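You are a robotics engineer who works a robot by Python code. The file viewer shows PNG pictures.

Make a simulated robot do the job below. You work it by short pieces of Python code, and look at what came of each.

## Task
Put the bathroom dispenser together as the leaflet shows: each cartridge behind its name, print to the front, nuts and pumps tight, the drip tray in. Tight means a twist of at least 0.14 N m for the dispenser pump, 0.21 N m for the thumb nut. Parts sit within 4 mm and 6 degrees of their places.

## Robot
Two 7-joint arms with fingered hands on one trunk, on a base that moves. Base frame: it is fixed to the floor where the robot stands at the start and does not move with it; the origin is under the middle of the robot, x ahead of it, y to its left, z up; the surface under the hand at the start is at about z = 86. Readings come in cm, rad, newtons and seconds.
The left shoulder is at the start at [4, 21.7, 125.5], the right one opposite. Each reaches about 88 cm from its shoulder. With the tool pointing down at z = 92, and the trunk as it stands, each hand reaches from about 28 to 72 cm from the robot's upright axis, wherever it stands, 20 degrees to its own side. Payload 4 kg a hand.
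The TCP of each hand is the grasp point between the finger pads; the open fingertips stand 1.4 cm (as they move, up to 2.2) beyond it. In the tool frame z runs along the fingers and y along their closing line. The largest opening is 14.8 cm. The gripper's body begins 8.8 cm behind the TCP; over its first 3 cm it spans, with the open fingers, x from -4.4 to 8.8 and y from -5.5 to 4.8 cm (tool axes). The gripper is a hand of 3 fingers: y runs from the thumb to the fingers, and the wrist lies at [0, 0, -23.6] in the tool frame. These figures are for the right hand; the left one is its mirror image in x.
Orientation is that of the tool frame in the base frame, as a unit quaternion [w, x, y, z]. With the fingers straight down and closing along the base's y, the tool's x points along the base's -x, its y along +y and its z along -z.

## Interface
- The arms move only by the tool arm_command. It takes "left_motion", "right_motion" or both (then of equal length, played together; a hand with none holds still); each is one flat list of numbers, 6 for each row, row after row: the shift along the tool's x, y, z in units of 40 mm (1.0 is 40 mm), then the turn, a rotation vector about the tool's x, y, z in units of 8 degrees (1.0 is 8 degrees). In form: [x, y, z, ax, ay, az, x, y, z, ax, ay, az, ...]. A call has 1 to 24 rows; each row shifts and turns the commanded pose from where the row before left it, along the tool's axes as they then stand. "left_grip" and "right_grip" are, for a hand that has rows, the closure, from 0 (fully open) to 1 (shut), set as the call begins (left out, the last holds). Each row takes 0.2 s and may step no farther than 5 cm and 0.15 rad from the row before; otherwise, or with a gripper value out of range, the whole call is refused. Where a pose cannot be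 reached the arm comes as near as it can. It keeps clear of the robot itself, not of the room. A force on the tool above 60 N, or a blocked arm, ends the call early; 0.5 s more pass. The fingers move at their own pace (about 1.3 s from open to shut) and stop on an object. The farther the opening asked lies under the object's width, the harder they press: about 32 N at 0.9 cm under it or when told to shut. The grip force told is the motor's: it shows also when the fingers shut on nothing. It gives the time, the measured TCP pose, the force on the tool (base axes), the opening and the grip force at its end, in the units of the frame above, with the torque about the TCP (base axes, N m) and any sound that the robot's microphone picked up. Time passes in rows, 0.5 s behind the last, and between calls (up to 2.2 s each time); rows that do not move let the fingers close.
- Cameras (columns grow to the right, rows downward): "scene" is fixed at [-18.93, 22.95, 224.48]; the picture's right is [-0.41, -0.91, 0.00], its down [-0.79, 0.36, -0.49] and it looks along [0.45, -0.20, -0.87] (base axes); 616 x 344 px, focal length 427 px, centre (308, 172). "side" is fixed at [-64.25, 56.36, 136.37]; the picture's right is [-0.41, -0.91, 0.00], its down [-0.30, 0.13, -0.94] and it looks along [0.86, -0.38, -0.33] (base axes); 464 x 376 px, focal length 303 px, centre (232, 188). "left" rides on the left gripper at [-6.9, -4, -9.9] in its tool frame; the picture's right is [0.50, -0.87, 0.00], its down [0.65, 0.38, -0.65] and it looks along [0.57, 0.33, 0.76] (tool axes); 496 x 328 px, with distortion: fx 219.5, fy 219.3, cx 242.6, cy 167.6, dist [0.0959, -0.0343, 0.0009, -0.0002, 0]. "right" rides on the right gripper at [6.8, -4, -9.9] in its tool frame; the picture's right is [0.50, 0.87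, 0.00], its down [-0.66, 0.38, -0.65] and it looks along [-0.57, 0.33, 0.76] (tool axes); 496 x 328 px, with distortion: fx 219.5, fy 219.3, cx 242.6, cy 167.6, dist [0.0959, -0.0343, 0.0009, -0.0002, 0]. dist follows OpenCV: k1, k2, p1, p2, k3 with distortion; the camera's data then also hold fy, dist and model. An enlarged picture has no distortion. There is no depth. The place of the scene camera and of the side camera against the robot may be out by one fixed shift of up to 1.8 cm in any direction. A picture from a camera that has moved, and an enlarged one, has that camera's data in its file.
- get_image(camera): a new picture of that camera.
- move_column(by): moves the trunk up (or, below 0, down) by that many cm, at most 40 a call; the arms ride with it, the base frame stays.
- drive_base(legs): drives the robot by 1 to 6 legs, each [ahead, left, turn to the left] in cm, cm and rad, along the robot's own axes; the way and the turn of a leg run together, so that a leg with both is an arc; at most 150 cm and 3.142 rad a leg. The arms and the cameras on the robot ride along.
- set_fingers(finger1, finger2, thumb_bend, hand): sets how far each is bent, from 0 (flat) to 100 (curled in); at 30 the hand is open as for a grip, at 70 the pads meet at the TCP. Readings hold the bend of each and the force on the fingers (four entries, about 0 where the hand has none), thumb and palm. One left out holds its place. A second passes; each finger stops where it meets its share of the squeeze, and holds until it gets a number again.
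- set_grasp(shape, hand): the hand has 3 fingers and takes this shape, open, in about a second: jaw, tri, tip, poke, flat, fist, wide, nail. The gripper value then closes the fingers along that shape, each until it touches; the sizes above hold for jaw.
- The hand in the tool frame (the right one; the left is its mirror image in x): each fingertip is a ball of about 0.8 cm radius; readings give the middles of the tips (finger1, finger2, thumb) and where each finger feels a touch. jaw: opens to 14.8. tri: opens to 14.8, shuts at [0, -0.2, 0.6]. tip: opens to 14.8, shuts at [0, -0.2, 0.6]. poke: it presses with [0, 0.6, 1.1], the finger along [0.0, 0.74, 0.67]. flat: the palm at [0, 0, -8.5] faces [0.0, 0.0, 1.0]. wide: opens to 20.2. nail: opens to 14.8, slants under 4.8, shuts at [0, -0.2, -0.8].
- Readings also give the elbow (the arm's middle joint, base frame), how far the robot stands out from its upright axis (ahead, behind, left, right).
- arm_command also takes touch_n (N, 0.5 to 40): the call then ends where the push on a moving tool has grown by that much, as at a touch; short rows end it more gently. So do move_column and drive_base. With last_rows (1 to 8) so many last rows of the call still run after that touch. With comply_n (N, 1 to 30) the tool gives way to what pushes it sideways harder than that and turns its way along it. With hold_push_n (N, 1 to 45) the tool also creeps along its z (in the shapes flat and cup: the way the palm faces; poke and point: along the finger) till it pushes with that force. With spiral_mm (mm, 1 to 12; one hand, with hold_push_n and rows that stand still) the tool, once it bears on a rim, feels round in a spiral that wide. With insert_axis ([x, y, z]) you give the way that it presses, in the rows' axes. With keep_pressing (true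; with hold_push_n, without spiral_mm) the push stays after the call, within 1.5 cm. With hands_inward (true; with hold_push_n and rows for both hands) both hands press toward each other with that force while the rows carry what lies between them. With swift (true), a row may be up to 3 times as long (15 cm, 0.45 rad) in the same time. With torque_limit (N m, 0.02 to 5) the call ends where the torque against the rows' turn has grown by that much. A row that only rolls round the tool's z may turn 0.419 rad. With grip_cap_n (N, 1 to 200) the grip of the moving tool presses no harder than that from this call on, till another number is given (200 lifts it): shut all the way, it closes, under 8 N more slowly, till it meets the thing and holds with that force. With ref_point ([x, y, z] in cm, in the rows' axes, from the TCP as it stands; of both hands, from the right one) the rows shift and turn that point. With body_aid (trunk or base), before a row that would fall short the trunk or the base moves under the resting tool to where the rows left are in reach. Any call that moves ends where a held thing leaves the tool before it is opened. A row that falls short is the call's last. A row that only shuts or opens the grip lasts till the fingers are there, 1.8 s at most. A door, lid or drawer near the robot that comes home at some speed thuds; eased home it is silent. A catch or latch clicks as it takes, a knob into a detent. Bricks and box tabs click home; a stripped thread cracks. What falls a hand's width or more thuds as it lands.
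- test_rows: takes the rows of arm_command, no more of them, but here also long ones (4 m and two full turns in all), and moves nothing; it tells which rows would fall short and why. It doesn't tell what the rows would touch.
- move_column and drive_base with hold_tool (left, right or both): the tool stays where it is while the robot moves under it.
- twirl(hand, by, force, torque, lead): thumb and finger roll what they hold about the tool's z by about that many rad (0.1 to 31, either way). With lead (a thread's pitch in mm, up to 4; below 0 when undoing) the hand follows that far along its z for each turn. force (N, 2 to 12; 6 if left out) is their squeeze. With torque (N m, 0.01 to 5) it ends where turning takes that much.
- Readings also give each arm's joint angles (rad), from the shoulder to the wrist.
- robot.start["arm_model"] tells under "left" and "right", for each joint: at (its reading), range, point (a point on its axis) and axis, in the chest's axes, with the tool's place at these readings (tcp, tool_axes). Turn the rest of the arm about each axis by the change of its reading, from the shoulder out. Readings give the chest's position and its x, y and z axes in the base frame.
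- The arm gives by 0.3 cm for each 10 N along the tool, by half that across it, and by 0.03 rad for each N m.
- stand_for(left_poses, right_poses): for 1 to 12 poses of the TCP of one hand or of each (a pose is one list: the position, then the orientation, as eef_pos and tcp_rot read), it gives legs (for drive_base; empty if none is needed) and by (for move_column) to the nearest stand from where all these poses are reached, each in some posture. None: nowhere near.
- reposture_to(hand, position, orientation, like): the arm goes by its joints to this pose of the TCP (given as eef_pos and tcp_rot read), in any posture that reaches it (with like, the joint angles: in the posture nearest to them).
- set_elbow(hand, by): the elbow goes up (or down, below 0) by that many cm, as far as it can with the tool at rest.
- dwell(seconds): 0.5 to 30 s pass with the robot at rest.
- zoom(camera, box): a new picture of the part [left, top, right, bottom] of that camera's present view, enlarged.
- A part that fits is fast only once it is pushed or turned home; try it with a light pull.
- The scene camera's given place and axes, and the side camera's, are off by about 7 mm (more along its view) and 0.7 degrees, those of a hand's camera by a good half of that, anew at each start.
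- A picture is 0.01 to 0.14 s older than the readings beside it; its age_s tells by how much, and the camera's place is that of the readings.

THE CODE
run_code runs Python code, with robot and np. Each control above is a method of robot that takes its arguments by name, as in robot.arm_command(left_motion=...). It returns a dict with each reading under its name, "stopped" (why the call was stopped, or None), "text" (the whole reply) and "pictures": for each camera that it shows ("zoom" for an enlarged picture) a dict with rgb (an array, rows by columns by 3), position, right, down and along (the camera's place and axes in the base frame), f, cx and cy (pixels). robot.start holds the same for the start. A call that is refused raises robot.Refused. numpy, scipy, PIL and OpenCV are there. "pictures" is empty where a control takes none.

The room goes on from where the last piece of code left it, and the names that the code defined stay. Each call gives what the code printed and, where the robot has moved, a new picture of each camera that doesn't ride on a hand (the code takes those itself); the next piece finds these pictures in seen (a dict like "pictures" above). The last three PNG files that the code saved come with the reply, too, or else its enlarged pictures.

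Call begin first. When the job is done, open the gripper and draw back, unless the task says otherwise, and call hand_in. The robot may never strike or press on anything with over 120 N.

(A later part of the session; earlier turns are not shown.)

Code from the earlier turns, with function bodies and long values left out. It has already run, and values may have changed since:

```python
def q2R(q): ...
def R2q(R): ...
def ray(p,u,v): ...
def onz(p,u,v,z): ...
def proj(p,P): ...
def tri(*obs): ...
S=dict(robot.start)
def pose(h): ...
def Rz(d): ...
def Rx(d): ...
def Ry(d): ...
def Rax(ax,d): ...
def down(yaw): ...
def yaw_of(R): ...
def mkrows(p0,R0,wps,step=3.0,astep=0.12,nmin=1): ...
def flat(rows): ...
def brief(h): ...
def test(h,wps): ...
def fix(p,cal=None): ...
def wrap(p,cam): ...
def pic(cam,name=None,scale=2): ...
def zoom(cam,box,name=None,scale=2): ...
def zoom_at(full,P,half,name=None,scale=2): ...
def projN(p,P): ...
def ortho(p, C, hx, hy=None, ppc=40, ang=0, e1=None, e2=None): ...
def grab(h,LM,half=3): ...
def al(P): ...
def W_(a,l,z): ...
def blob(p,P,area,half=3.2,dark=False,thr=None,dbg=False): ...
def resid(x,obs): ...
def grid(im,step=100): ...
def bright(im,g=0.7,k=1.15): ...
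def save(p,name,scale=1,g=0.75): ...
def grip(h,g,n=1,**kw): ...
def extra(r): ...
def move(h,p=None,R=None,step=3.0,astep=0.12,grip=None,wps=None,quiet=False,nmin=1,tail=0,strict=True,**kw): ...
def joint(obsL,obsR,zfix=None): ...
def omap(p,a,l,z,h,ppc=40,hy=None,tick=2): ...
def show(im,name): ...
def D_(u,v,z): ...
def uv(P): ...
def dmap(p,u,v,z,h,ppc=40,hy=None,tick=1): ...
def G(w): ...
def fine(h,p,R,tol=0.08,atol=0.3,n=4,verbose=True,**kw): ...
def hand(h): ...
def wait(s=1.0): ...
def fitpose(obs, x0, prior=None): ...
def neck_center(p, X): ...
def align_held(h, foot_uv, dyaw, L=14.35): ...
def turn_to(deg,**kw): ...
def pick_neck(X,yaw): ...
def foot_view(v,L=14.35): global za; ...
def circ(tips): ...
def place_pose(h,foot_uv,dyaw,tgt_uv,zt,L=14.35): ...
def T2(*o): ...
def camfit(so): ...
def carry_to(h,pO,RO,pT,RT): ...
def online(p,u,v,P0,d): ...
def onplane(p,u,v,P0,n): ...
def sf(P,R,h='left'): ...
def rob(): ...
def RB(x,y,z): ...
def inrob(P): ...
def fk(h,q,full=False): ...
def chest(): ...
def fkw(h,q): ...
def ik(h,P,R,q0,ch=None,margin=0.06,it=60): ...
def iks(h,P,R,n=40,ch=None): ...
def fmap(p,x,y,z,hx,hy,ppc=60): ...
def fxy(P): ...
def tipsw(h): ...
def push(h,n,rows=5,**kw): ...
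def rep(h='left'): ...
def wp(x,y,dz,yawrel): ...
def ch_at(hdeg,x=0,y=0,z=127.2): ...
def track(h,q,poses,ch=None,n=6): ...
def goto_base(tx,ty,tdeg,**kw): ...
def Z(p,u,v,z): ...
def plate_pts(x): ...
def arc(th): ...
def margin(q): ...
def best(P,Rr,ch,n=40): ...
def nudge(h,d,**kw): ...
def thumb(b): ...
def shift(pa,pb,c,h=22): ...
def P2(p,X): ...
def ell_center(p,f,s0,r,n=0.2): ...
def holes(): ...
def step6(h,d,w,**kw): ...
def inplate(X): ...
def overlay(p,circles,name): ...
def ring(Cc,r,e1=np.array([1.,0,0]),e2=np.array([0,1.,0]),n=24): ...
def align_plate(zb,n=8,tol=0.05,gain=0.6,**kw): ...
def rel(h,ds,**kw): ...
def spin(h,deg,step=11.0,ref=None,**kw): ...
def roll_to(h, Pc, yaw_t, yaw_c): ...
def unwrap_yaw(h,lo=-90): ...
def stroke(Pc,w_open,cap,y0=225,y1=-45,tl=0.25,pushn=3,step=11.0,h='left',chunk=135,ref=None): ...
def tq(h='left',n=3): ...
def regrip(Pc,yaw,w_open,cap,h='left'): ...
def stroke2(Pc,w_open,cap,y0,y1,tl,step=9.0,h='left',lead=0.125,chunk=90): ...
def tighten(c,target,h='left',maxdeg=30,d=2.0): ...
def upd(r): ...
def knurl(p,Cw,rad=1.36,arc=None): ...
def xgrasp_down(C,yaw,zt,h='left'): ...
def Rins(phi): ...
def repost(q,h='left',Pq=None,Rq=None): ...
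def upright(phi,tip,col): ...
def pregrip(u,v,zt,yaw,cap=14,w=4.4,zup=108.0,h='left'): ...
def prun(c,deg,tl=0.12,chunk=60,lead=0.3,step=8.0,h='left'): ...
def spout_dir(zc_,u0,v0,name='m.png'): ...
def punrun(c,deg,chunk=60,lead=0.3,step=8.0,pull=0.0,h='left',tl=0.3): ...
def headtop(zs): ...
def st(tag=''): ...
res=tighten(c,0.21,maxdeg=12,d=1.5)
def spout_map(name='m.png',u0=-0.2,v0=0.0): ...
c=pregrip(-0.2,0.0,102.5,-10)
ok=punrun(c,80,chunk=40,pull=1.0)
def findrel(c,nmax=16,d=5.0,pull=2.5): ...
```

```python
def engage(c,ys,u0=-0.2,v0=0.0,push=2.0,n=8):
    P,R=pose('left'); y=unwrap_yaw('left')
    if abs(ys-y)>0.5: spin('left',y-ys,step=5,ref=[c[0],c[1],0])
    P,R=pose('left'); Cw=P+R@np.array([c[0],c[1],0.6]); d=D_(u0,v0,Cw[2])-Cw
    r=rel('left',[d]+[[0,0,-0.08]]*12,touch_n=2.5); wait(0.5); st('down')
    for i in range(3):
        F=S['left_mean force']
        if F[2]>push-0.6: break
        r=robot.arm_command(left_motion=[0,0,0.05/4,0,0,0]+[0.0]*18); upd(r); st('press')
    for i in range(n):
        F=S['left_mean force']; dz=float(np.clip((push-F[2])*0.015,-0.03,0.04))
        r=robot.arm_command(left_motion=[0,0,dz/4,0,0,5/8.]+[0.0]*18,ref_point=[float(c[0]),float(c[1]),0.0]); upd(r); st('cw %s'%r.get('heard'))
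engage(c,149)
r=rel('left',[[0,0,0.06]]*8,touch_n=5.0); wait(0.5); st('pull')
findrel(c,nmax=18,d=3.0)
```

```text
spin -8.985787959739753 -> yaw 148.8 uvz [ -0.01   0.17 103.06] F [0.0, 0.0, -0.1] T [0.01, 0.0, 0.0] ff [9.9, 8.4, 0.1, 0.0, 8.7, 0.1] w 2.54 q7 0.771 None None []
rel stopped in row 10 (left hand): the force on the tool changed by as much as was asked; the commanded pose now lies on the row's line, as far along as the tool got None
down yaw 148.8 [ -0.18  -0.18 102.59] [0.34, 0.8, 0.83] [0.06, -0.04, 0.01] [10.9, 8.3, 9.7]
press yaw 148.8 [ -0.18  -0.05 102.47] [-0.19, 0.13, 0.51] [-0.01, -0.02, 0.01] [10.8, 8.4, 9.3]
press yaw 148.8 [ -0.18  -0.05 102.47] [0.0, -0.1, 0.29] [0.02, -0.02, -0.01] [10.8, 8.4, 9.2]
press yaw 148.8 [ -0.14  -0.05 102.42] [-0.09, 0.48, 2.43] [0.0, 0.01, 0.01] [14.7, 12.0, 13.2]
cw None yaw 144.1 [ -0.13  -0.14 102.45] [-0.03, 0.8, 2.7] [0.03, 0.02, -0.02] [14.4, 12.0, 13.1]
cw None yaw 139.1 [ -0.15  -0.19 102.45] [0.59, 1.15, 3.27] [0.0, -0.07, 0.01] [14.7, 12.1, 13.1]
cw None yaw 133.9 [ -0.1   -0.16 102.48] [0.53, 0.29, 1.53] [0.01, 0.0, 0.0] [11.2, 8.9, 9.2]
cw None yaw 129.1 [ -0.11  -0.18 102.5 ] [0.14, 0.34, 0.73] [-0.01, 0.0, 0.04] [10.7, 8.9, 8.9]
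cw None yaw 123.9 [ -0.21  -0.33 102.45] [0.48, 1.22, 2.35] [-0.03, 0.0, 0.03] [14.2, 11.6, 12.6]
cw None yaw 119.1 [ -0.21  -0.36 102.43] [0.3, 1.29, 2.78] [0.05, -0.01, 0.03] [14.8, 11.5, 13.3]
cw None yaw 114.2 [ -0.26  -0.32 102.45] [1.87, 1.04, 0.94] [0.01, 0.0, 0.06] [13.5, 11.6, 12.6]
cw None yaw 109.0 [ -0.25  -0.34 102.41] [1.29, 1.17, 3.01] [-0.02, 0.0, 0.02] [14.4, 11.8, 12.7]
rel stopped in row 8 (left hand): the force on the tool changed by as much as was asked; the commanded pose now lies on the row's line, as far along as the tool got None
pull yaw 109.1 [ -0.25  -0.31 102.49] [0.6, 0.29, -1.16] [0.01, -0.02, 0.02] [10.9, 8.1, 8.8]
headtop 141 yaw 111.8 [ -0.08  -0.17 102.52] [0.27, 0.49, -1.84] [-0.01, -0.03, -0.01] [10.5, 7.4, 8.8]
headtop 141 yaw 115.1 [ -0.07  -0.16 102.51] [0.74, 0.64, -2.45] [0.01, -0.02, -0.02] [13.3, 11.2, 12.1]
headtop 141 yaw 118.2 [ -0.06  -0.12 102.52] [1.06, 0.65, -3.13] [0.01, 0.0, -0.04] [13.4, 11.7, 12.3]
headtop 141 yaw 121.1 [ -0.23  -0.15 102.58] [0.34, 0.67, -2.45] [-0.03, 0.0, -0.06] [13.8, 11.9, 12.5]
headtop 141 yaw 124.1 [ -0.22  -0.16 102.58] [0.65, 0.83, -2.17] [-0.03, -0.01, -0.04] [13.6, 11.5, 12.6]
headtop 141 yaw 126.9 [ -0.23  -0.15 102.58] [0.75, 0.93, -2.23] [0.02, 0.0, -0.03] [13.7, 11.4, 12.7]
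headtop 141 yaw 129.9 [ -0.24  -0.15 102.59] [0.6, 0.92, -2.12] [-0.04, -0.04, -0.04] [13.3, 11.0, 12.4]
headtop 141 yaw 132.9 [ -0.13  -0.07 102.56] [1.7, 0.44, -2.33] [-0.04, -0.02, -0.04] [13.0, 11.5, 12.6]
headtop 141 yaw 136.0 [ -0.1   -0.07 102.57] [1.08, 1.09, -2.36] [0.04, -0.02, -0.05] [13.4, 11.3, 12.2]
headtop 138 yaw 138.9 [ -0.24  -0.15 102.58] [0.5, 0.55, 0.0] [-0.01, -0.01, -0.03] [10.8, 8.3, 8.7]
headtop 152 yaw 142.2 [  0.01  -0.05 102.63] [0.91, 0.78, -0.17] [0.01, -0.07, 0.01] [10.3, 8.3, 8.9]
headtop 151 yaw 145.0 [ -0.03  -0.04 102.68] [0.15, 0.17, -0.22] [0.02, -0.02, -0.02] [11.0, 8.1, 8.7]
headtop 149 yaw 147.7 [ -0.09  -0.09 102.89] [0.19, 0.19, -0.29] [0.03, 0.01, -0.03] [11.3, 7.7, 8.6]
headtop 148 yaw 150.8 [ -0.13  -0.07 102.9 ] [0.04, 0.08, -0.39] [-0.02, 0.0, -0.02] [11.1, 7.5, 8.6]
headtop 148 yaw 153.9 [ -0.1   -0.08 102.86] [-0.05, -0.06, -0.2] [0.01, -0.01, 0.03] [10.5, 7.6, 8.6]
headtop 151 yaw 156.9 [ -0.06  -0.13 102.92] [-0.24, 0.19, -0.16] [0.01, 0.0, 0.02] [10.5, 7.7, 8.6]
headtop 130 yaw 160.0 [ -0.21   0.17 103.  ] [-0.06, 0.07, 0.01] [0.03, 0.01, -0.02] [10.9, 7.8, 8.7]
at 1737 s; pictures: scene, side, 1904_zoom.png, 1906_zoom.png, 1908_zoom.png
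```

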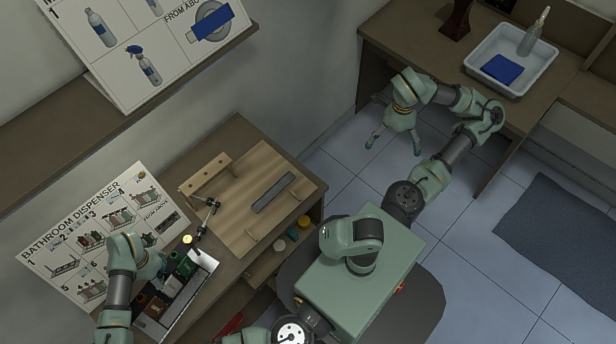

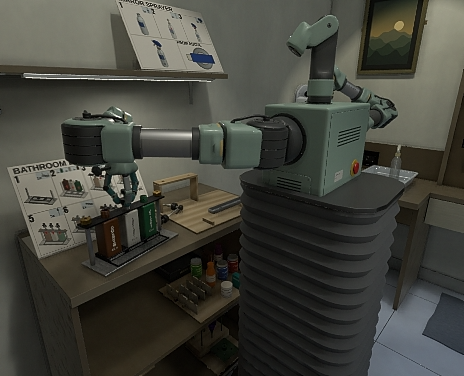

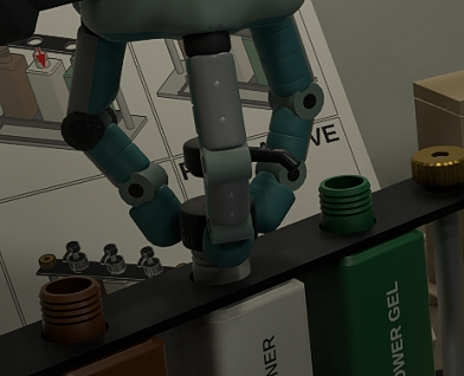

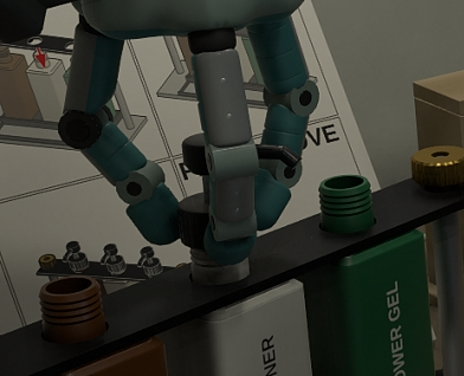

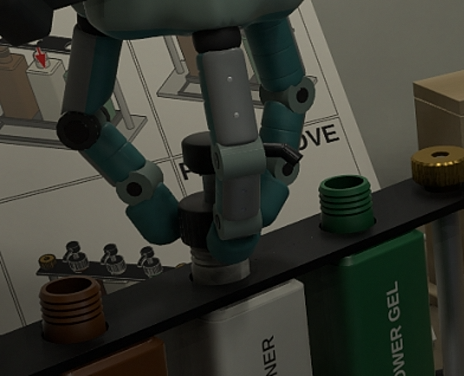

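```python
def findrel(c,nmax=16,d=5.0,pull=2.5):
    z0=pose('left')[0][2]; seen_=False
    for i in range(nmax):
        F=np.array(S['left_mean force']); dz=-0.3*d/360+float(np.clip((-pull-F[2])*0.02,-0.06,0.03))
        r=robot.arm_command(left_motion=[0,0,dz/4,0,0,-d/8.]+[0.0]*18,ref_point=[float(c[0]),float(c[1]),0.0]); upd(r)
        st()
        if pose('left')[0][2]>z0+0.35: break
engage(c,135.5,n=6,v0=0.05)
r=rel('left',[[0,0,0.06]]*8,touch_n=5.0); wait(0.5); st('pull')
findrel(c,nmax=18,d=2.5)
```

```text
spin 24.464131051335244 -> yaw 135.7 uvz [ -0.13  -0.1  103.1 ] F [-0.7, 0.0, -0.4] T [-0.02, 0.0, 0.0] ff [11.0, 7.7, 0.0, 0.1, 8.9, 0.0] w 2.67 q7 0.553 None None []
rel stopped in row 12 (left hand): the force on the tool changed by as much as was asked; the commanded pose now lies on the row's line, as far along as the tool got None
down yaw 135.6 [ -0.21  -0.03 102.56] [0.51, 1.14, 1.37] [-0.03, 0.02, -0.03] [11.0, 8.1, 9.0]
press yaw 135.6 [ -0.21  -0.02 102.56] [0.87, 0.52, 1.02] [-0.01, -0.02, 0.0] [10.8, 8.1, 9.1]
press yaw 135.7 [ -0.18  -0.03 102.53] [0.33, 0.73, 2.38] [0.01, 0.01, 0.05] [14.6, 12.2, 12.7]
cw None yaw 130.8 [ -0.09  -0.05 102.51] [0.93, 0.66, 1.81] [-0.03, -0.03, 0.04] [10.6, 8.9, 9.1]
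cw None yaw 125.6 [ -0.08  -0.07 102.48] [0.54, 0.22, 3.0] [-0.02, -0.02, 0.06] [13.7, 12.0, 12.7]
cw None yaw 120.7 [ -0.09  -0.02 102.47] [1.97, 0.36, 1.37] [-0.04, 0.0, 0.01] [14.3, 12.2, 13.0]
cw None yaw 115.7 [ -0.1   -0.08 102.46] [0.83, 0.49, 2.91] [-0.03, 0.0, 0.01] [14.2, 11.8, 13.2]
cw None yaw 110.6 [ -0.12  -0.04 102.48] [0.32, -0.19, 2.73] [-0.01, -0.03, 0.06] [14.6, 12.4, 12.7]
cw None yaw 105.8 [ -0.17  -0.05 102.48] [1.35, 0.61, 2.41] [0.02, -0.04, 0.03] [14.4, 11.9, 12.7]
rel stopped in row 8 (left hand): the force on the tool changed by as much as was asked; the commanded pose now lies on the row's line, as far along as the tool got None
pull yaw 105.8 [ -0.12   0.04 102.51] [0.55, 0.1, -0.5] [0.02, -0.02, 0.04] [10.5, 8.1, 8.7]
 yaw 107.8 [ -0.14   0.02 102.53] [0.49, 0.33, -1.72] [0.02, 0.02, -0.03] [10.4, 7.3, 9.0]
 yaw 110.2 [ -0.07   0.04 102.53] [0.12, -0.33, -2.63] [-0.01, 0.01, -0.04] [13.7, 11.6, 11.9]
 yaw 113.0 [ -0.09   0.03 102.54] [0.27, 0.12, -2.55] [0.02, 0.0, 0.01] [13.7, 11.3, 12.1]
 yaw 115.5 [ -0.09   0.03 102.54] [0.48, 0.59, -2.5] [-0.01, -0.03, -0.02] [13.3, 11.7, 11.9]
 yaw 118.0 [ -0.13   0.06 102.54] [1.9, -0.15, -2.47] [-0.02, 0.0, -0.03] [12.9, 11.5, 12.2]
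 yaw 120.4 [ -0.11   0.05 102.54] [1.24, 0.38, -2.0] [0.0, -0.02, -0.03] [13.8, 11.4, 12.8]
 yaw 123.0 [ -0.09   0.05 102.54] [0.85, 0.74, -1.81] [-0.03, 0.0, -0.01] [14.5, 11.5, 12.8]
 yaw 125.5 [ -0.01   0.01 102.53] [2.51, 0.23, -2.41] [0.02, -0.05, -0.03] [13.4, 12.1, 12.5]
 yaw 128.0 [  0.01   0.   102.52] [1.15, 0.56, -2.24] [0.01, -0.02, -0.02] [14.0, 11.8, 12.3]
 yaw 130.5 [  0.03  -0.   102.53] [0.63, 0.91, -2.32] [0.01, -0.01, -0.06] [14.1, 11.6, 12.9]
 yaw 133.1 [  0.03  -0.   102.54] [0.51, 0.76, -2.17] [0.0, -0.05, 0.0] [13.4, 11.2, 12.2]
 yaw 135.5 [ -0.01   0.03 102.54] [2.09, -0.08, -2.23] [-0.02, -0.01, -0.06] [13.1, 11.9, 12.4]
 yaw 138.2 [ -0.22   0.   102.7 ] [0.85, 0.45, -0.8] [-0.01, 0.01, 0.0] [11.1, 8.6, 8.8]
 yaw 140.2 [ -0.22  -0.03 102.74] [0.6, 0.89, -0.81] [0.05, -0.01, -0.02] [11.0, 8.4, 9.2]
 yaw 143.2 [ -0.01  -0.02 102.73] [0.12, -0.02, -0.39] [0.02, 0.02, 0.01] [11.1, 8.5, 8.6]
 yaw 145.6 [ -0.14  -0.06 102.94] [0.04, 0.19, -0.01] [0.01, 0.04, -0.01] [11.2, 8.6, 8.5]
at 1777 s; pictures: scene, side
```

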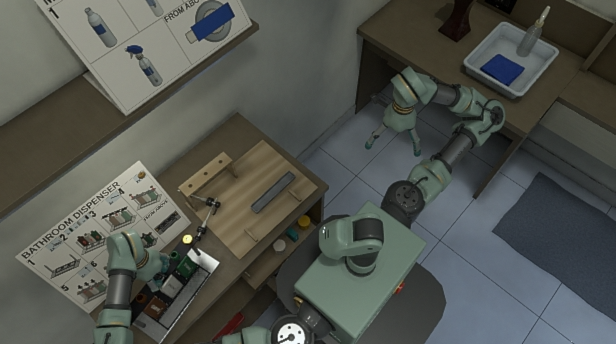

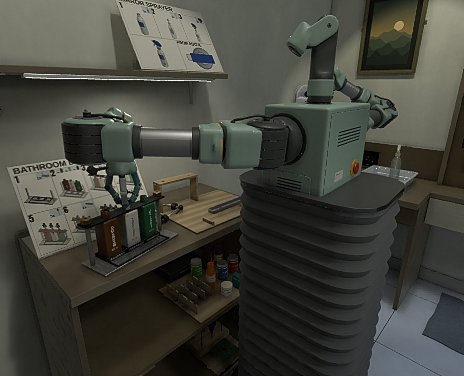

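```python
engage(c,125.0,n=6,v0=0.05)
r=rel('left',[[0,0,0.06]]*8,touch_n=5.0); wait(0.5); st('pull')
findrel(c,nmax=22,d=2.5)
```

```text
spin 20.55860124870017 -> yaw 125.0 uvz [ -0.11  -0.06 102.92] F [-0.6, 0.2, -1.1] T [0.01, 0.02, -0.02] ff [11.2, 8.6, 0.1, 0.0, 8.7, 0.0] w 2.64 q7 0.367 None None []
rel stopped in row 8 (left hand): the force on the tool changed by as much as was asked; the commanded pose now lies on the row's line, as far along as the tool got None
down yaw 125.0 [ -0.12   0.04 102.55] [0.72, -0.43, 0.97] [0.02, -0.05, 0.0] [11.3, 8.5, 9.3]
press yaw 125.0 [ -0.12   0.1  102.56] [0.68, -1.28, 0.73] [0.01, -0.05, 0.02] [10.6, 8.7, 9.1]
press yaw 125.0 [ -0.06   0.08 102.51] [0.72, -0.61, 1.73] [-0.02, -0.03, -0.01] [14.7, 12.5, 13.2]
cw None yaw 119.9 [ -0.09   0.07 102.49] [0.98, -0.99, 3.25] [-0.04, -0.01, 0.02] [14.8, 12.7, 13.0]
cw None yaw 115.3 [ -0.05   0.06 102.53] [0.05, -0.89, 1.41] [-0.03, 0.03, 0.05] [11.7, 9.2, 9.0]
cw None yaw 110.2 [ -0.13   0.06 102.55] [0.86, -0.68, 0.45] [-0.03, 0.01, 0.03] [11.1, 8.7, 9.4]
cw None yaw 105.3 [ -0.07   0.05 102.5 ] [0.41, -0.76, 1.72] [-0.01, -0.02, 0.0] [13.1, 11.2, 11.4]
cw None yaw 100.2 [ -0.22   0.03 102.53] [0.37, -0.1, 0.93] [0.0, -0.01, 0.04] [11.0, 8.3, 9.1]
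cw None yaw 95.1 [ -0.21   0.05 102.48] [0.86, -0.87, 1.75] [-0.04, 0.02, 0.01] [14.3, 12.7, 13.4]
rel stopped in row 8 (left hand): the force on the tool changed by as much as was asked; the commanded pose now lies on the row's line, as far along as the tool got None
pull yaw 95.3 [ -0.2    0.04 102.58] [0.74, -0.42, -0.42] [-0.01, 0.0, 0.04] [10.5, 8.1, 8.6]
 yaw 97.7 [ -0.26  -0.03 102.52] [0.2, 0.2, -1.19] [0.01, 0.0, -0.05] [11.0, 7.9, 8.7]
 yaw 99.7 [ -0.19  -0.02 102.5 ] [0.3, -0.47, -2.96] [-0.03, 0.01, -0.02] [14.3, 11.8, 12.7]
 yaw 102.3 [ -0.19  -0.03 102.5 ] [-0.15, 0.06, -2.82] [0.04, 0.01, -0.04] [14.1, 12.2, 12.5]
 yaw 105.0 [ -0.19  -0.01 102.6 ] [0.81, -1.8, -4.79] [-0.04, -0.03, 0.01] [13.5, 13.0, 12.4]
 yaw 107.6 [ -0.24  -0.01 102.58] [2.49, -0.94, -3.51] [-0.04, -0.02, -0.04] [13.1, 12.2, 12.7]
 yaw 109.8 [ -0.15   0.07 102.37] [1.94, -1.85, -3.44] [-0.06, -0.03, -0.01] [12.8, 12.6, 12.0]
 yaw 112.4 [ -0.13   0.08 102.37] [1.55, -2.4, -3.17] [-0.03, -0.05, -0.04] [13.1, 12.8, 12.7]
 yaw 114.9 [ -0.15   0.09 102.37] [2.29, -2.68, -3.05] [-0.02, -0.06, -0.05] [12.8, 12.6, 12.3]
 yaw 117.6 [ -0.14   0.05 102.37] [1.3, -0.68, -2.01] [0.02, 0.0, -0.03] [13.5, 11.5, 12.1]
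 yaw 119.8 [ -0.17   0.07 102.37] [2.2, -0.53, -2.46] [0.01, -0.04, -0.03] [13.0, 11.6, 13.0]
 yaw 122.5 [ -0.17   0.05 102.35] [0.84, 0.4, -0.98] [0.01, -0.02, -0.05] [10.6, 9.1, 9.2]
 yaw 125.0 [ -0.14   0.08 102.37] [1.35, -1.03, -1.94] [0.02, 0.0, -0.06] [13.1, 12.4, 12.6]
 yaw 127.4 [ -0.14   0.07 102.38] [1.03, -0.52, -1.98] [-0.02, -0.02, -0.05] [13.6, 11.9, 12.7]
 yaw 130.2 [ -0.1    0.18 102.65] [0.47, -0.57, -0.21] [0.02, -0.01, 0.01] [10.8, 9.2, 8.8]
 yaw 132.5 [ -0.1    0.19 102.7 ] [0.24, -0.19, -0.5] [0.02, -0.02, 0.01] [10.9, 9.3, 8.7]
 yaw 135.0 [ -0.25  -0.08 102.62] [-0.31, 0.11, -0.53] [0.04, -0.02, -0.01] [10.8, 9.2, 8.7]
 yaw 137.4 [ -0.11   0.2  102.81] [0.3, -0.1, -0.14] [0.01, -0.01, 0.02] [11.2, 8.3, 8.9]
 yaw 140.0 [ -0.13   0.06 102.8 ] [0.0, -0.4, 0.15] [-0.02, 0.0, -0.01] [11.1, 8.5, 8.6]
 yaw 142.6 [ -0.17   0.03 102.76] [-0.1, 0.37, 0.12] [-0.02, -0.02, -0.01] [11.0, 8.8, 8.4]
 yaw 144.9 [ -0.15   0.12 102.99] [-0.16, 0.01, -0.25] [-0.02, 0.0, -0.01] [10.9, 8.7, 8.4]
at 1817 s; pictures: scene, side
```

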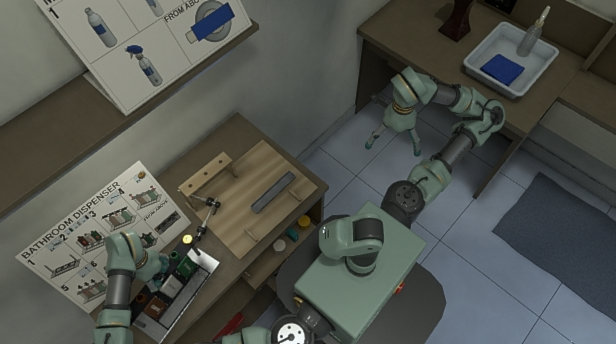

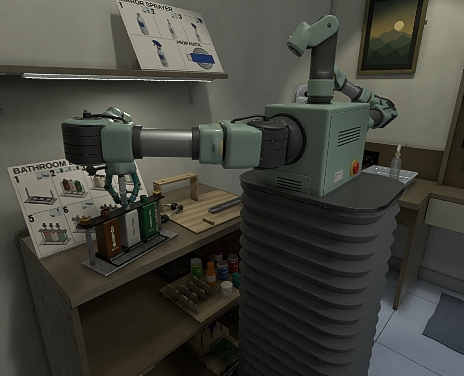

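```python
def pulltest(c):
    for i in range(7):
        r=robot.arm_command(left_motion=[0,0,-0.07/4,0,0,0]+[0.0]*18); upd(r)
        if S['left_mean force'][2]<-2.0: st('holds'); return True
    st('free'); return False
engage(c,123.0,n=1,v0=0.05)
held=pulltest(c); print(held)
zl,im=spout_map()
```

```text
spin 21.943108642052067 -> yaw 123.3 uvz [ -0.16  -0.   102.96] F [-0.1, 0.3, -0.1] T [0.03, 0.01, -0.02] ff [10.9, 8.7, 0.1, 0.0, 8.4, 0.1] w 2.63 q7 0.326 None None []
rel stopped in row 10 (left hand): the force on the tool changed by as much as was asked; the commanded pose now lies on the row's line, as far along as the tool got None
down yaw 123.3 [  0.     0.06 102.5 ] [-0.28, -0.37, 1.02] [-0.03, 0.01, 0.0] [11.3, 9.2, 9.2]
press yaw 123.3 [ -0.02   0.03 102.47] [-0.12, -0.32, 1.92] [0.02, -0.04, 0.0] [14.6, 12.2, 12.9]
cw None yaw 117.9 [ -0.04   0.07 102.44] [0.2, -0.6, 2.72] [0.0, -0.03, 0.01] [14.5, 13.3, 13.3]
holds yaw 117.9 [ -0.07   0.12 102.55] [0.24, -1.71, -2.9] [-0.01, -0.03, 0.0] [13.8, 12.7, 12.5]
True
at 1829 s; pictures: scene, side, m.png
```

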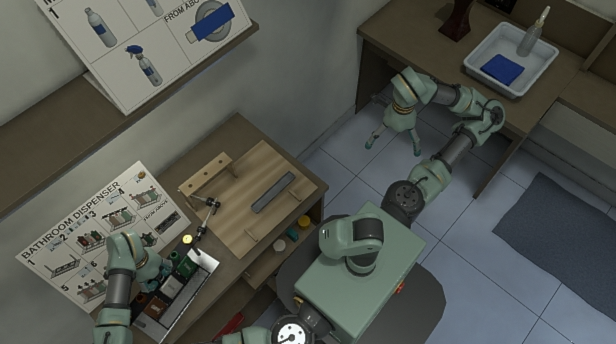

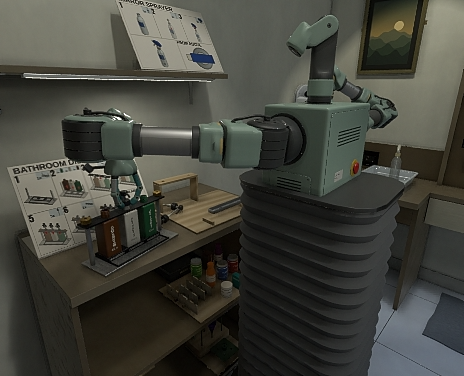

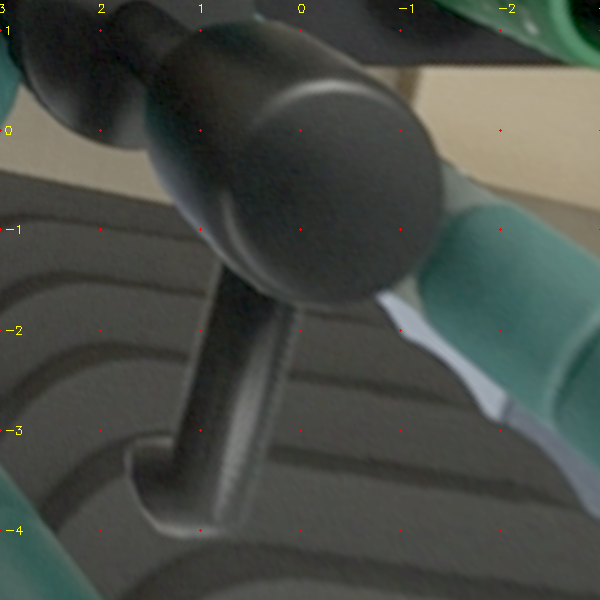

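```python
ok=prun(c,132,tl=0.10,chunk=66); assert ok
c=pregrip(-0.2,0.0,102.45,220)
ok=prun(c,240,tl=0.10); assert ok
c=pregrip(-0.2,0.0,102.3,220)
ok=prun(c,236,tl=0.10); assert ok
c=pregrip(-0.2,0.0,102.1,222,cap=20)
ok=prun(c,66,tl=0.10,chunk=33,step=6)
if ok: ok=prun(c,50,tl=0.08,chunk=25,step=2.5)
print(tq())
zl,im=spout_map()
```

```text
yaw 52.0 uvz [ -0.13  -0.02 102.5 ] F [-1.3, -1.7, -2.8] T [-0.03, 0.0, 0.06] ff [12.3, 11.3, 10.4] q7 -0.867 None None []
  yaw -13.7 uvz [ -0.32   0.1  102.52] F [-0.5, 0.2, -0.3] T [-0.03, 0.0, 0.05] ff [11.0, 9.0, 9.2] q7 -1.984 None None []
rel None None
gripped [ -0.19  -0.01 102.35] yaw -139.8 F [0.32, 1.16, 0.16] T [0.01, 0.03, -0.01] ff [9.0, 9.4, 0.1, 0.0, 10.1, 0.0] c [-0.11  0.04  0.61] 2.09 centre [ -0.3   -0.06 101.75]
  yaw 160.3 uvz [ -0.12  -0.01 102.32] F [1.3, 1.1, -0.4] T [-0.01, 0.0, 0.05] ff [9.4, 9.0, 10.4] q7 0.958 None None []
  yaw 100.1 uvz [ -0.16  -0.15 102.12] F [2.1, 0.8, 0.1] T [0.02, -0.03, 0.08] ff [9.8, 9.1, 10.7] q7 -0.044 None None []
  yaw 40.1 uvz [ -0.47  -0.12 102.18] F [1.1, 1.4, 1.0] T [0.04, -0.01, 0.0] ff [10.6, 9.5, 9.9] q7 -1.047 None None []
  yaw -19.5 uvz [ -0.26   0.07 102.14] F [-0.8, 0.6, 0.4] T [0.0, 0.0, 0.03] ff [10.0, 10.0, 10.0] q7 -2.068 None None []
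rel None None
gripped [ -0.23   0.04 102.35] yaw -139.9 F [-1.2, 1.22, -0.04] T [-0.01, 0.02, 0.03] ff [7.6, 8.3, 0.1, 0.1, 10.1, 0.1] c [-0.02  0.07  0.53] 2.12 centre [ -0.23  -0.03 101.75]
  yaw 159.7 uvz [ -0.11  -0.12 102.25] F [-0.9, 0.8, -0.2] T [0.03, -0.01, 0.01] ff [12.3, 11.8, 13.0] q7 0.949 None None []
  yaw 99.8 uvz [ -0.05  -0.16 102.1 ] F [-0.9, 0.5, -0.7] T [0.02, 0.01, 0.01] ff [12.2, 12.4, 12.4] q7 -0.042 None None []
  yaw 39.9 uvz [ -0.24  -0.24 102.18] F [-0.1, -0.2, -0.7] T [0.01, 0.01, 0.02] ff [12.5, 13.0, 12.4] q7 -1.056 None None []
  yaw -15.9 uvz [ -0.31  -0.17 102.14] F [-1.1, -0.1, -0.2] T [0.05, 0.05, 0.01] ff [11.9, 13.3, 12.8] q7 -2.005 None None []
rel None None
gripped [ -0.21   0.05 102.14] yaw -138.1 F [-0.22, 0.48, 0.22] T [-0.01, -0.01, 0.01] ff [16.5, 18.2, 0.0, 0.1, 17.3, 0.0] c [0.06 0.15 0.48] 2.04 centre [ -0.13  -0.09 101.54]
  yaw -170.6 uvz [ -0.08   0.11 101.94] F [-1.8, 0.7, -0.2] T [-0.01, -0.02, 0.01] ff [17.6, 18.2, 17.8] q7 1.456 None None []
  yaw 156.2 uvz [ -0.09   0.02 102.03] F [-0.6, 2.1, -0.6] T [-0.01, 0.02, 0.01] ff [17.4, 18.6, 18.1] q7 0.901 None None []
  yaw 131.4 uvz [ -0.14  -0.03 102.03] F [-4.1, 1.9, -0.6] T [0.01, 0.02, 0.03] ff [18.5, 18.9, 17.5] q7 0.487 None None []
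  yaw 117.8 uvz [ -0.14  -0.05 102.  ] F [-1.6, -0.1, 0.6] T [-0.01, 0.06, 0.15] ff [17.1, 20.6, 18.4] q7 0.257 stopped in row 6 (left hand): the torque grew by the amount asked; the commanded pose is now the measured one None ['stopped in row 6 (left hand): the torque grew by the amount asked; the commanded pose is now the measured one']
0.1566666666666667
at 1922 s; pictures: scene, side, m.png
```

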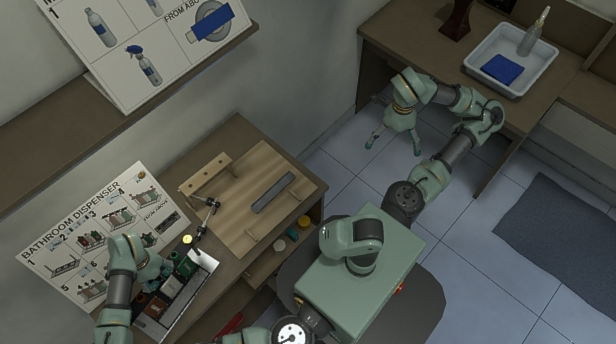

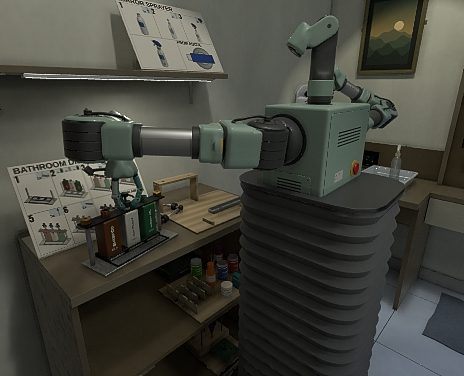

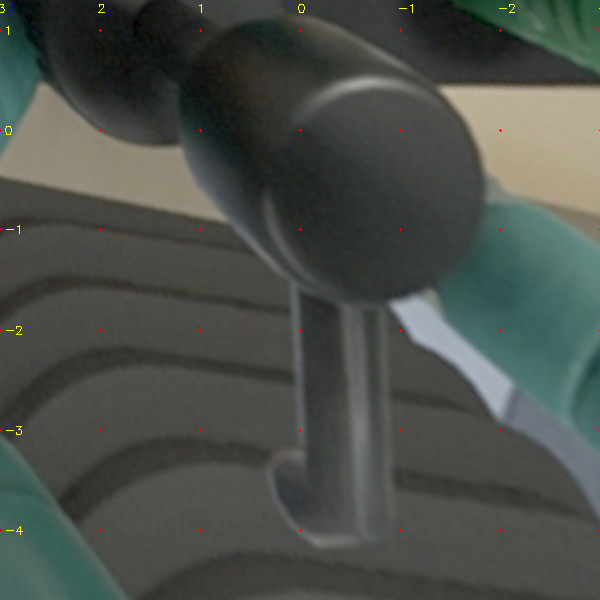

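```python
res=tighten(c,0.25,maxdeg=6,d=1.5); print(res, tq(n=6))
zl,im=spout_map()
```

```text
yaw 116.8 T 0.160 F [-1.97, 0.56, 0.71] ff [17.5, 20.1, 17.7] dtips [0.11 0.1  0.  ] z 102.0 None
  yaw 115.4 T 0.175 F [-2.47, 1.19, 0.77] ff [18.0, 20.1, 18.0] dtips [0.1 0.1 0. ] z 102.0 None
  yaw 113.7 T 0.175 F [-2.34, 1.59, 0.7] ff [18.0, 20.3, 18.3] dtips [0.1 0.1 0. ] z 102.0 None
  yaw 112.4 T 0.190 F [-2.29, 1.46, 0.92] ff [18.3, 20.6, 18.8] dtips [0.03 0.1  0.  ] z 101.9 None
('more', [0.16, 0.175, 0.175, 0.19]) 0.18333333333333332
at 1932 s; pictures: scene, side, m.png
```

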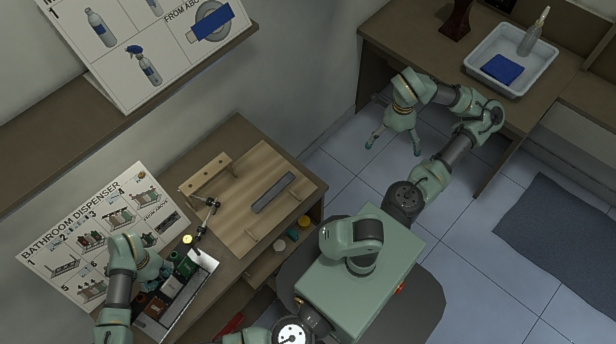

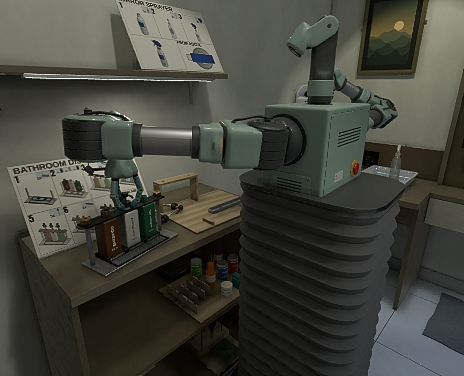

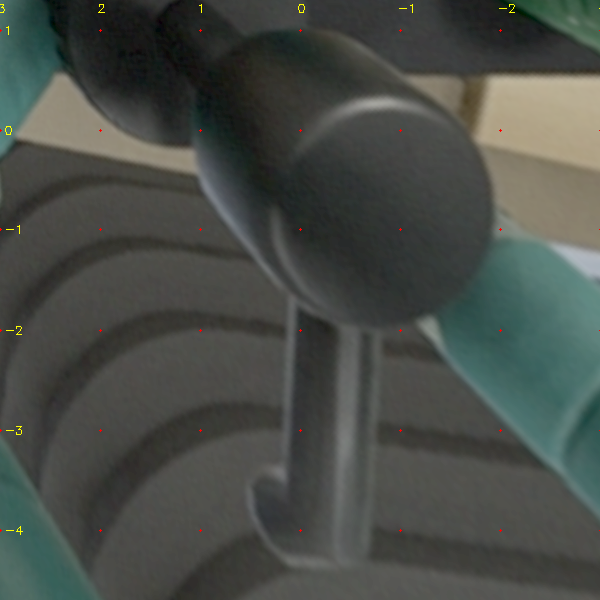

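```python
res=tighten(c,0.25,maxdeg=2.5,d=1.25); print(res, tq(n=6))
zl,im=spout_map()
grip('left',G(4.4),2); brief('left'); print('zero',tq(n=6))
r=rel('left',[[0,0,1.0]]*7,touch_n=3)
zs=zoom('side',[70,180,170,261],'z1.png')
zl=zoom('left',[150,70,370,270]); show(dmap(zl,-1.7,0,104.6,3.5,ppc=100),'m2.png')
```

```text
yaw 111.2 T 0.195 F [-1.35, 1.42, 0.41] ff [17.5, 20.9, 18.1] dtips [0.07 0.   0.  ] z 101.91 None
  yaw 110.0 T 0.200 F [-2.58, 0.45, 0.62] ff [18.1, 22.0, 18.2] dtips [0.07 0.   0.  ] z 101.9 None
('more', [0.195, 0.2]) 0.21666666666666667
left t 1940.9 p [ 30.63  50.39 101.88] yaw 109.7 tilt 0.4 F [0.0, 0.0, 0.5] T [0.03, 0.01, -0.04] w 4.5 ff 0.1 q [1.696, 0.969, -1.717, 1.765, -2.08, 1.829, 0.117] elb [3.38, 57.17, 126.94] stop None
zero -2.8912057932946783e-19
rel None None
at 1947 s; pictures: scene, side, m.png, z1.png, m2.png
```

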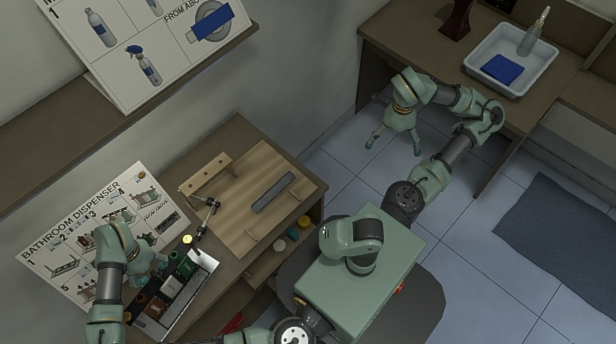

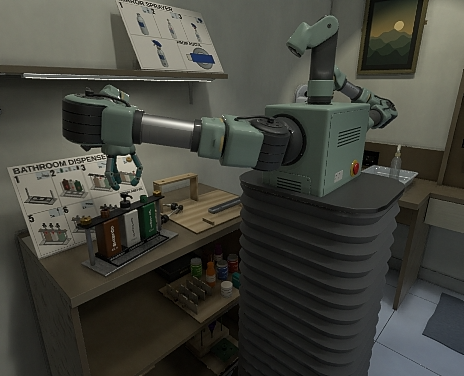

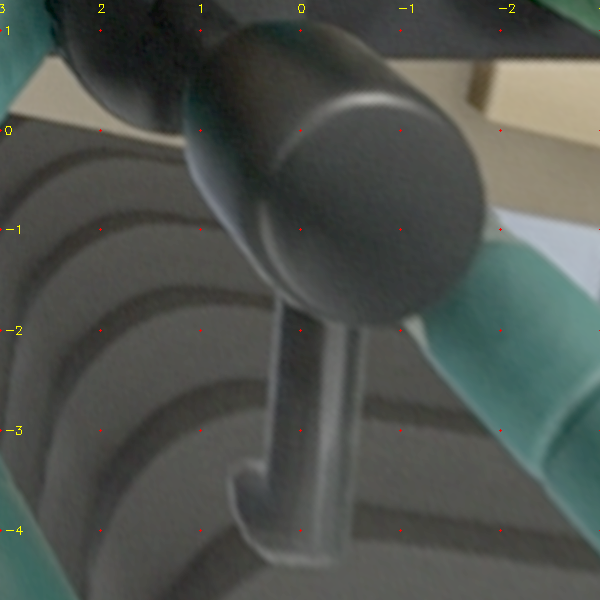

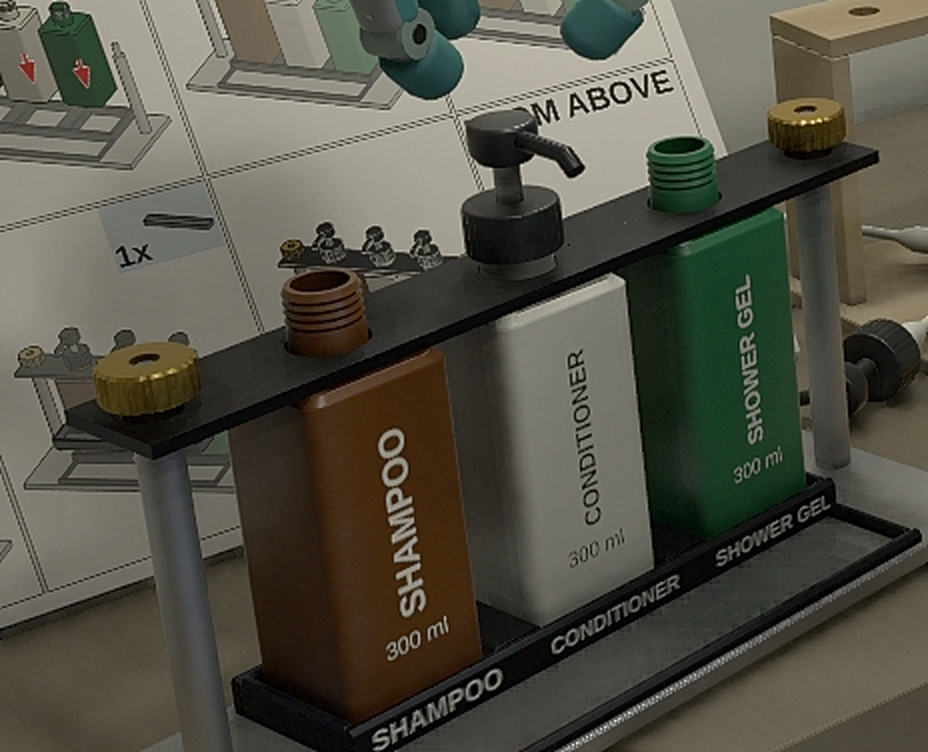

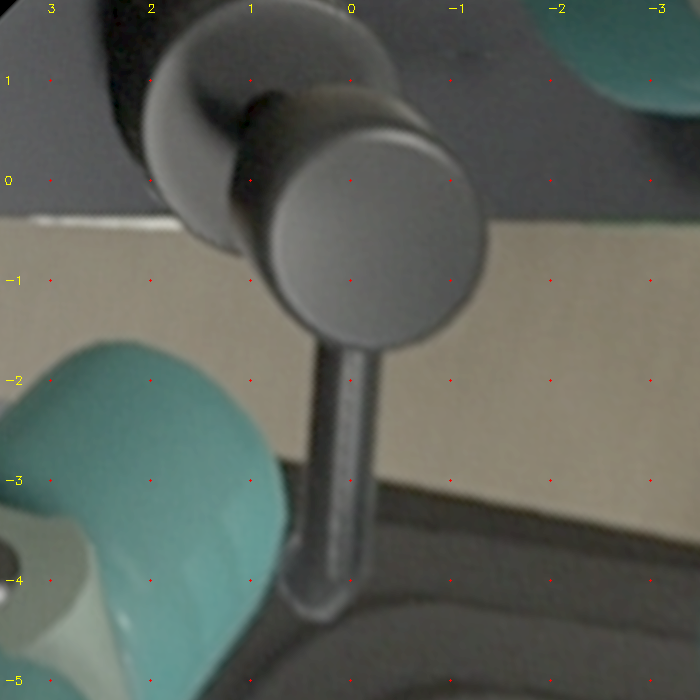

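```python
grip('left',0.0,2,grip_cap_n=30)
wps=[(D_(-0.2,0,114),down(110)),(W_(53,18,114),down(150)),(W_(55,8,108),down(200))]
print(test('left',wps)['text'])
r=move('left',wps=wps,step=2.0,astep=0.14)
pl=pic('left','l.png')
zl=zoom_at(pl,W_(59,10,88),13)
show(omap(zl,59,10,88.0,14,ppc=36,hy=12),'m.png')
zs=zoom('side',[150,170,230,240],'z1.png')
```

```text
every row is in reach
left fingertips at the last pose, as now bent (base frame): [[42.5, 21.8, 107.4], [55.8, 26.6, 107.5], [45.1, 35.8, 107.5]]
left t 1953.8 p [ 47.98  28.22 108.11] yaw -160.5 tilt 0.1 F [-0.5, 0.2, 0.0] T [-0.02, 0.06, 0.08] w 14.74 ff 0.0 q [1.646, 0.262, -1.449, 1.368, -2.271, 2.138, 1.845] elb [24.03, 42.96, 127.85] stop None
at 1954 s; pictures: scene, side, l.png, m.png, z1.png
```

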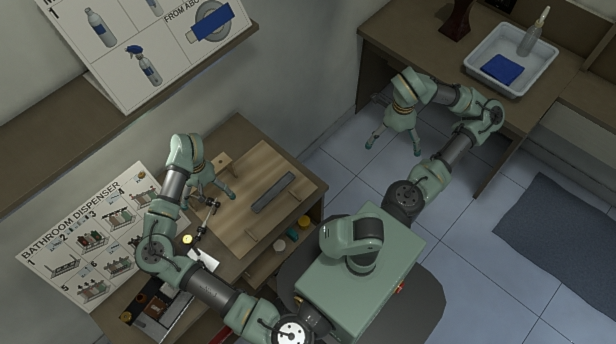

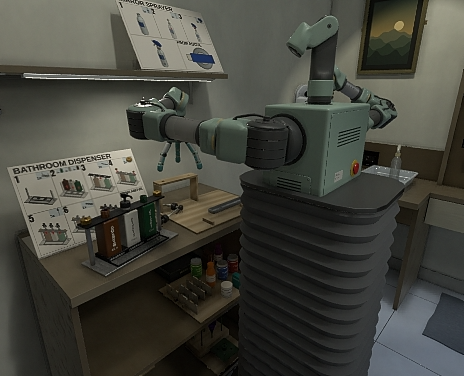

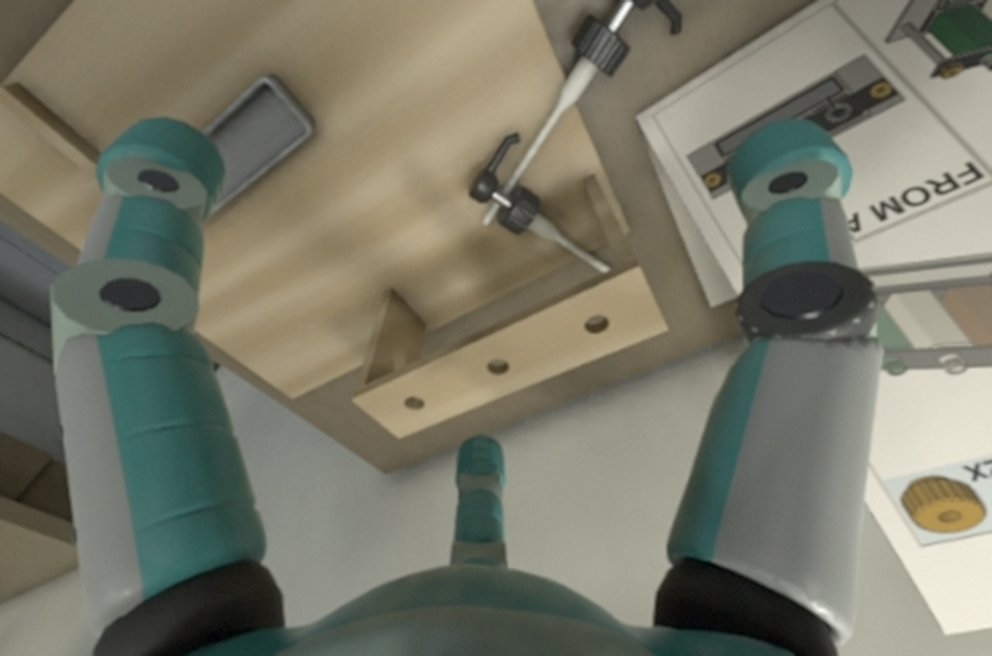

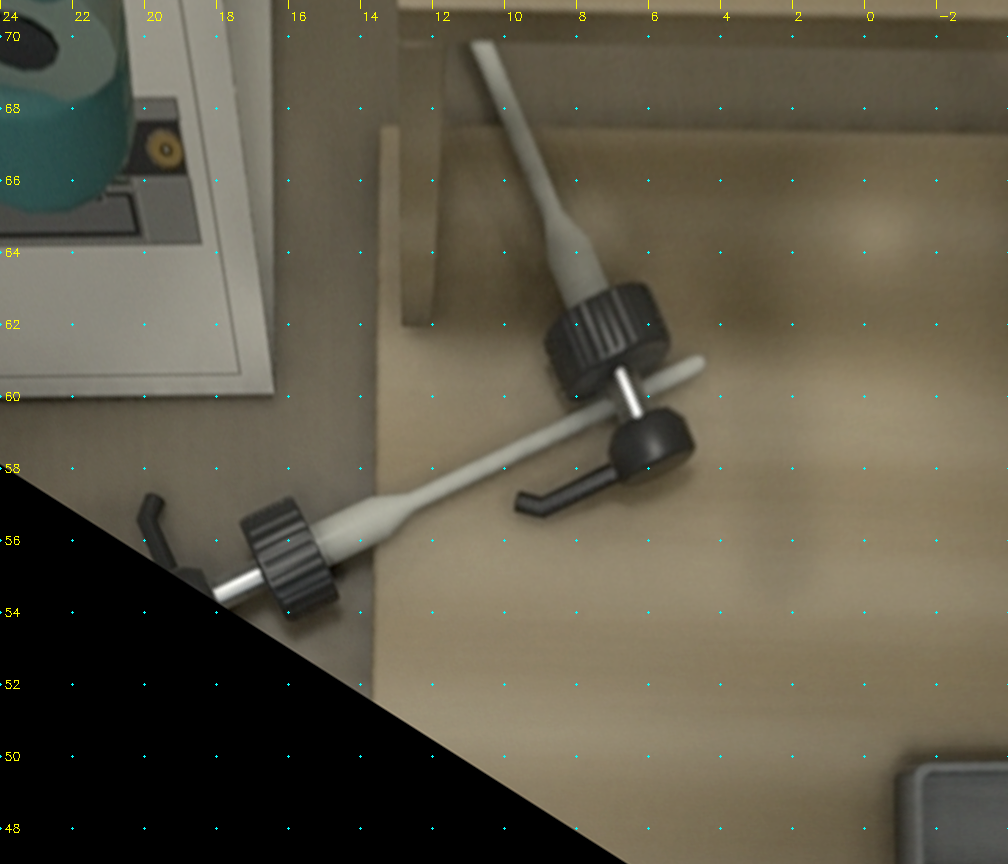

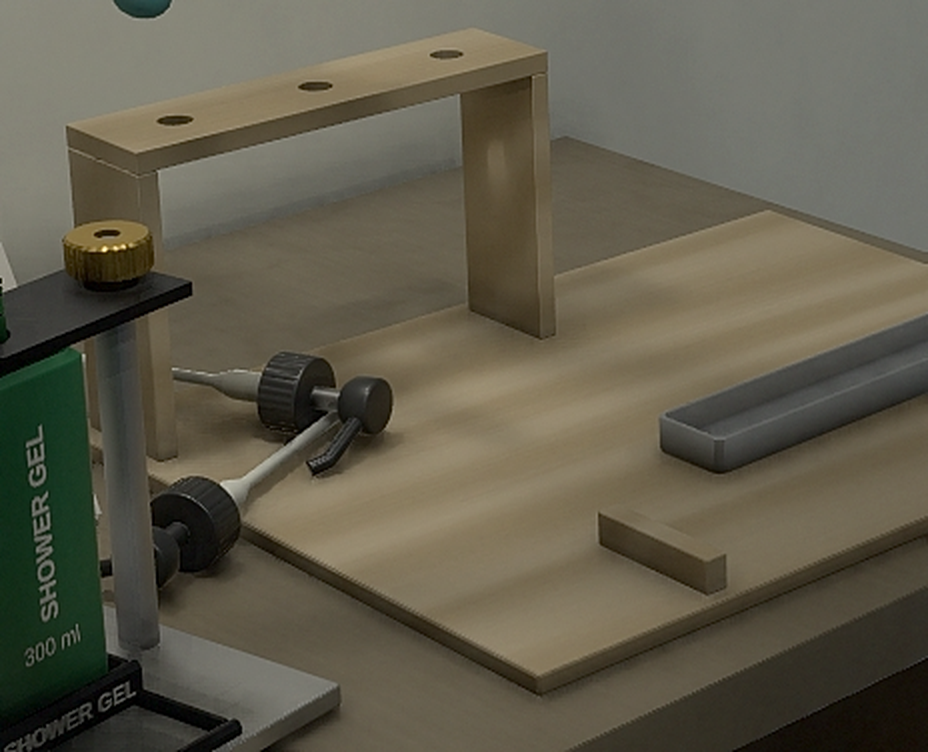

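```python
r=robot.set_grasp(shape='jaw',hand='left'); upd(r)
for b in (70,80,90,100):
    r=robot.set_fingers(finger1=b,finger2=52,thumb_bend=52,hand='left'); upd(r)
    r=robot.set_fingers(finger1=b,hand='left'); upd(r)
    print(b,S['left_bend'],S['left_fingertips'],S['left_finger forces'])
ps=pic('side'); P,R=pose('left')
zs=zoom_at(ps,P+[0,0,4],9,'z1.png'); pl=pic('left','l.png')
```

```text
70 [70.0, 52.0, 52.0] [[-0.68, 0.38, 0.57], [3.59, 2.06, 0.6], [0.01, -4.12, 0.64]] [0.0, 0.1, 0.1, 0.0, 0.0, 0.0]
80 [80.0, 52.0, 52.0] [[0.72, -0.45, -0.87], [3.59, 2.06, 0.6], [0.01, -4.12, 0.64]] [0.0, 0.1, 0.0, 0.1, 0.0, 0.0]
90 [90.0, 52.0, 42.0] [[1.51, -0.97, -2.7], [3.59, 2.06, 0.6], [-0.01, -3.1, -0.11]] [0.0, 0.0, 0.0, 0.0, 0.0, 0.1]
100 [100.0, 52.0, 42.0] [[1.89, -1.07, -4.48], [3.59, 2.06, 0.6], [-0.01, -3.1, -0.11]] [0.1, 0.1, 0.0, 0.1, 0.0, 0.0]
at 1963 s; pictures: scene, side, z1.png, l.png
```

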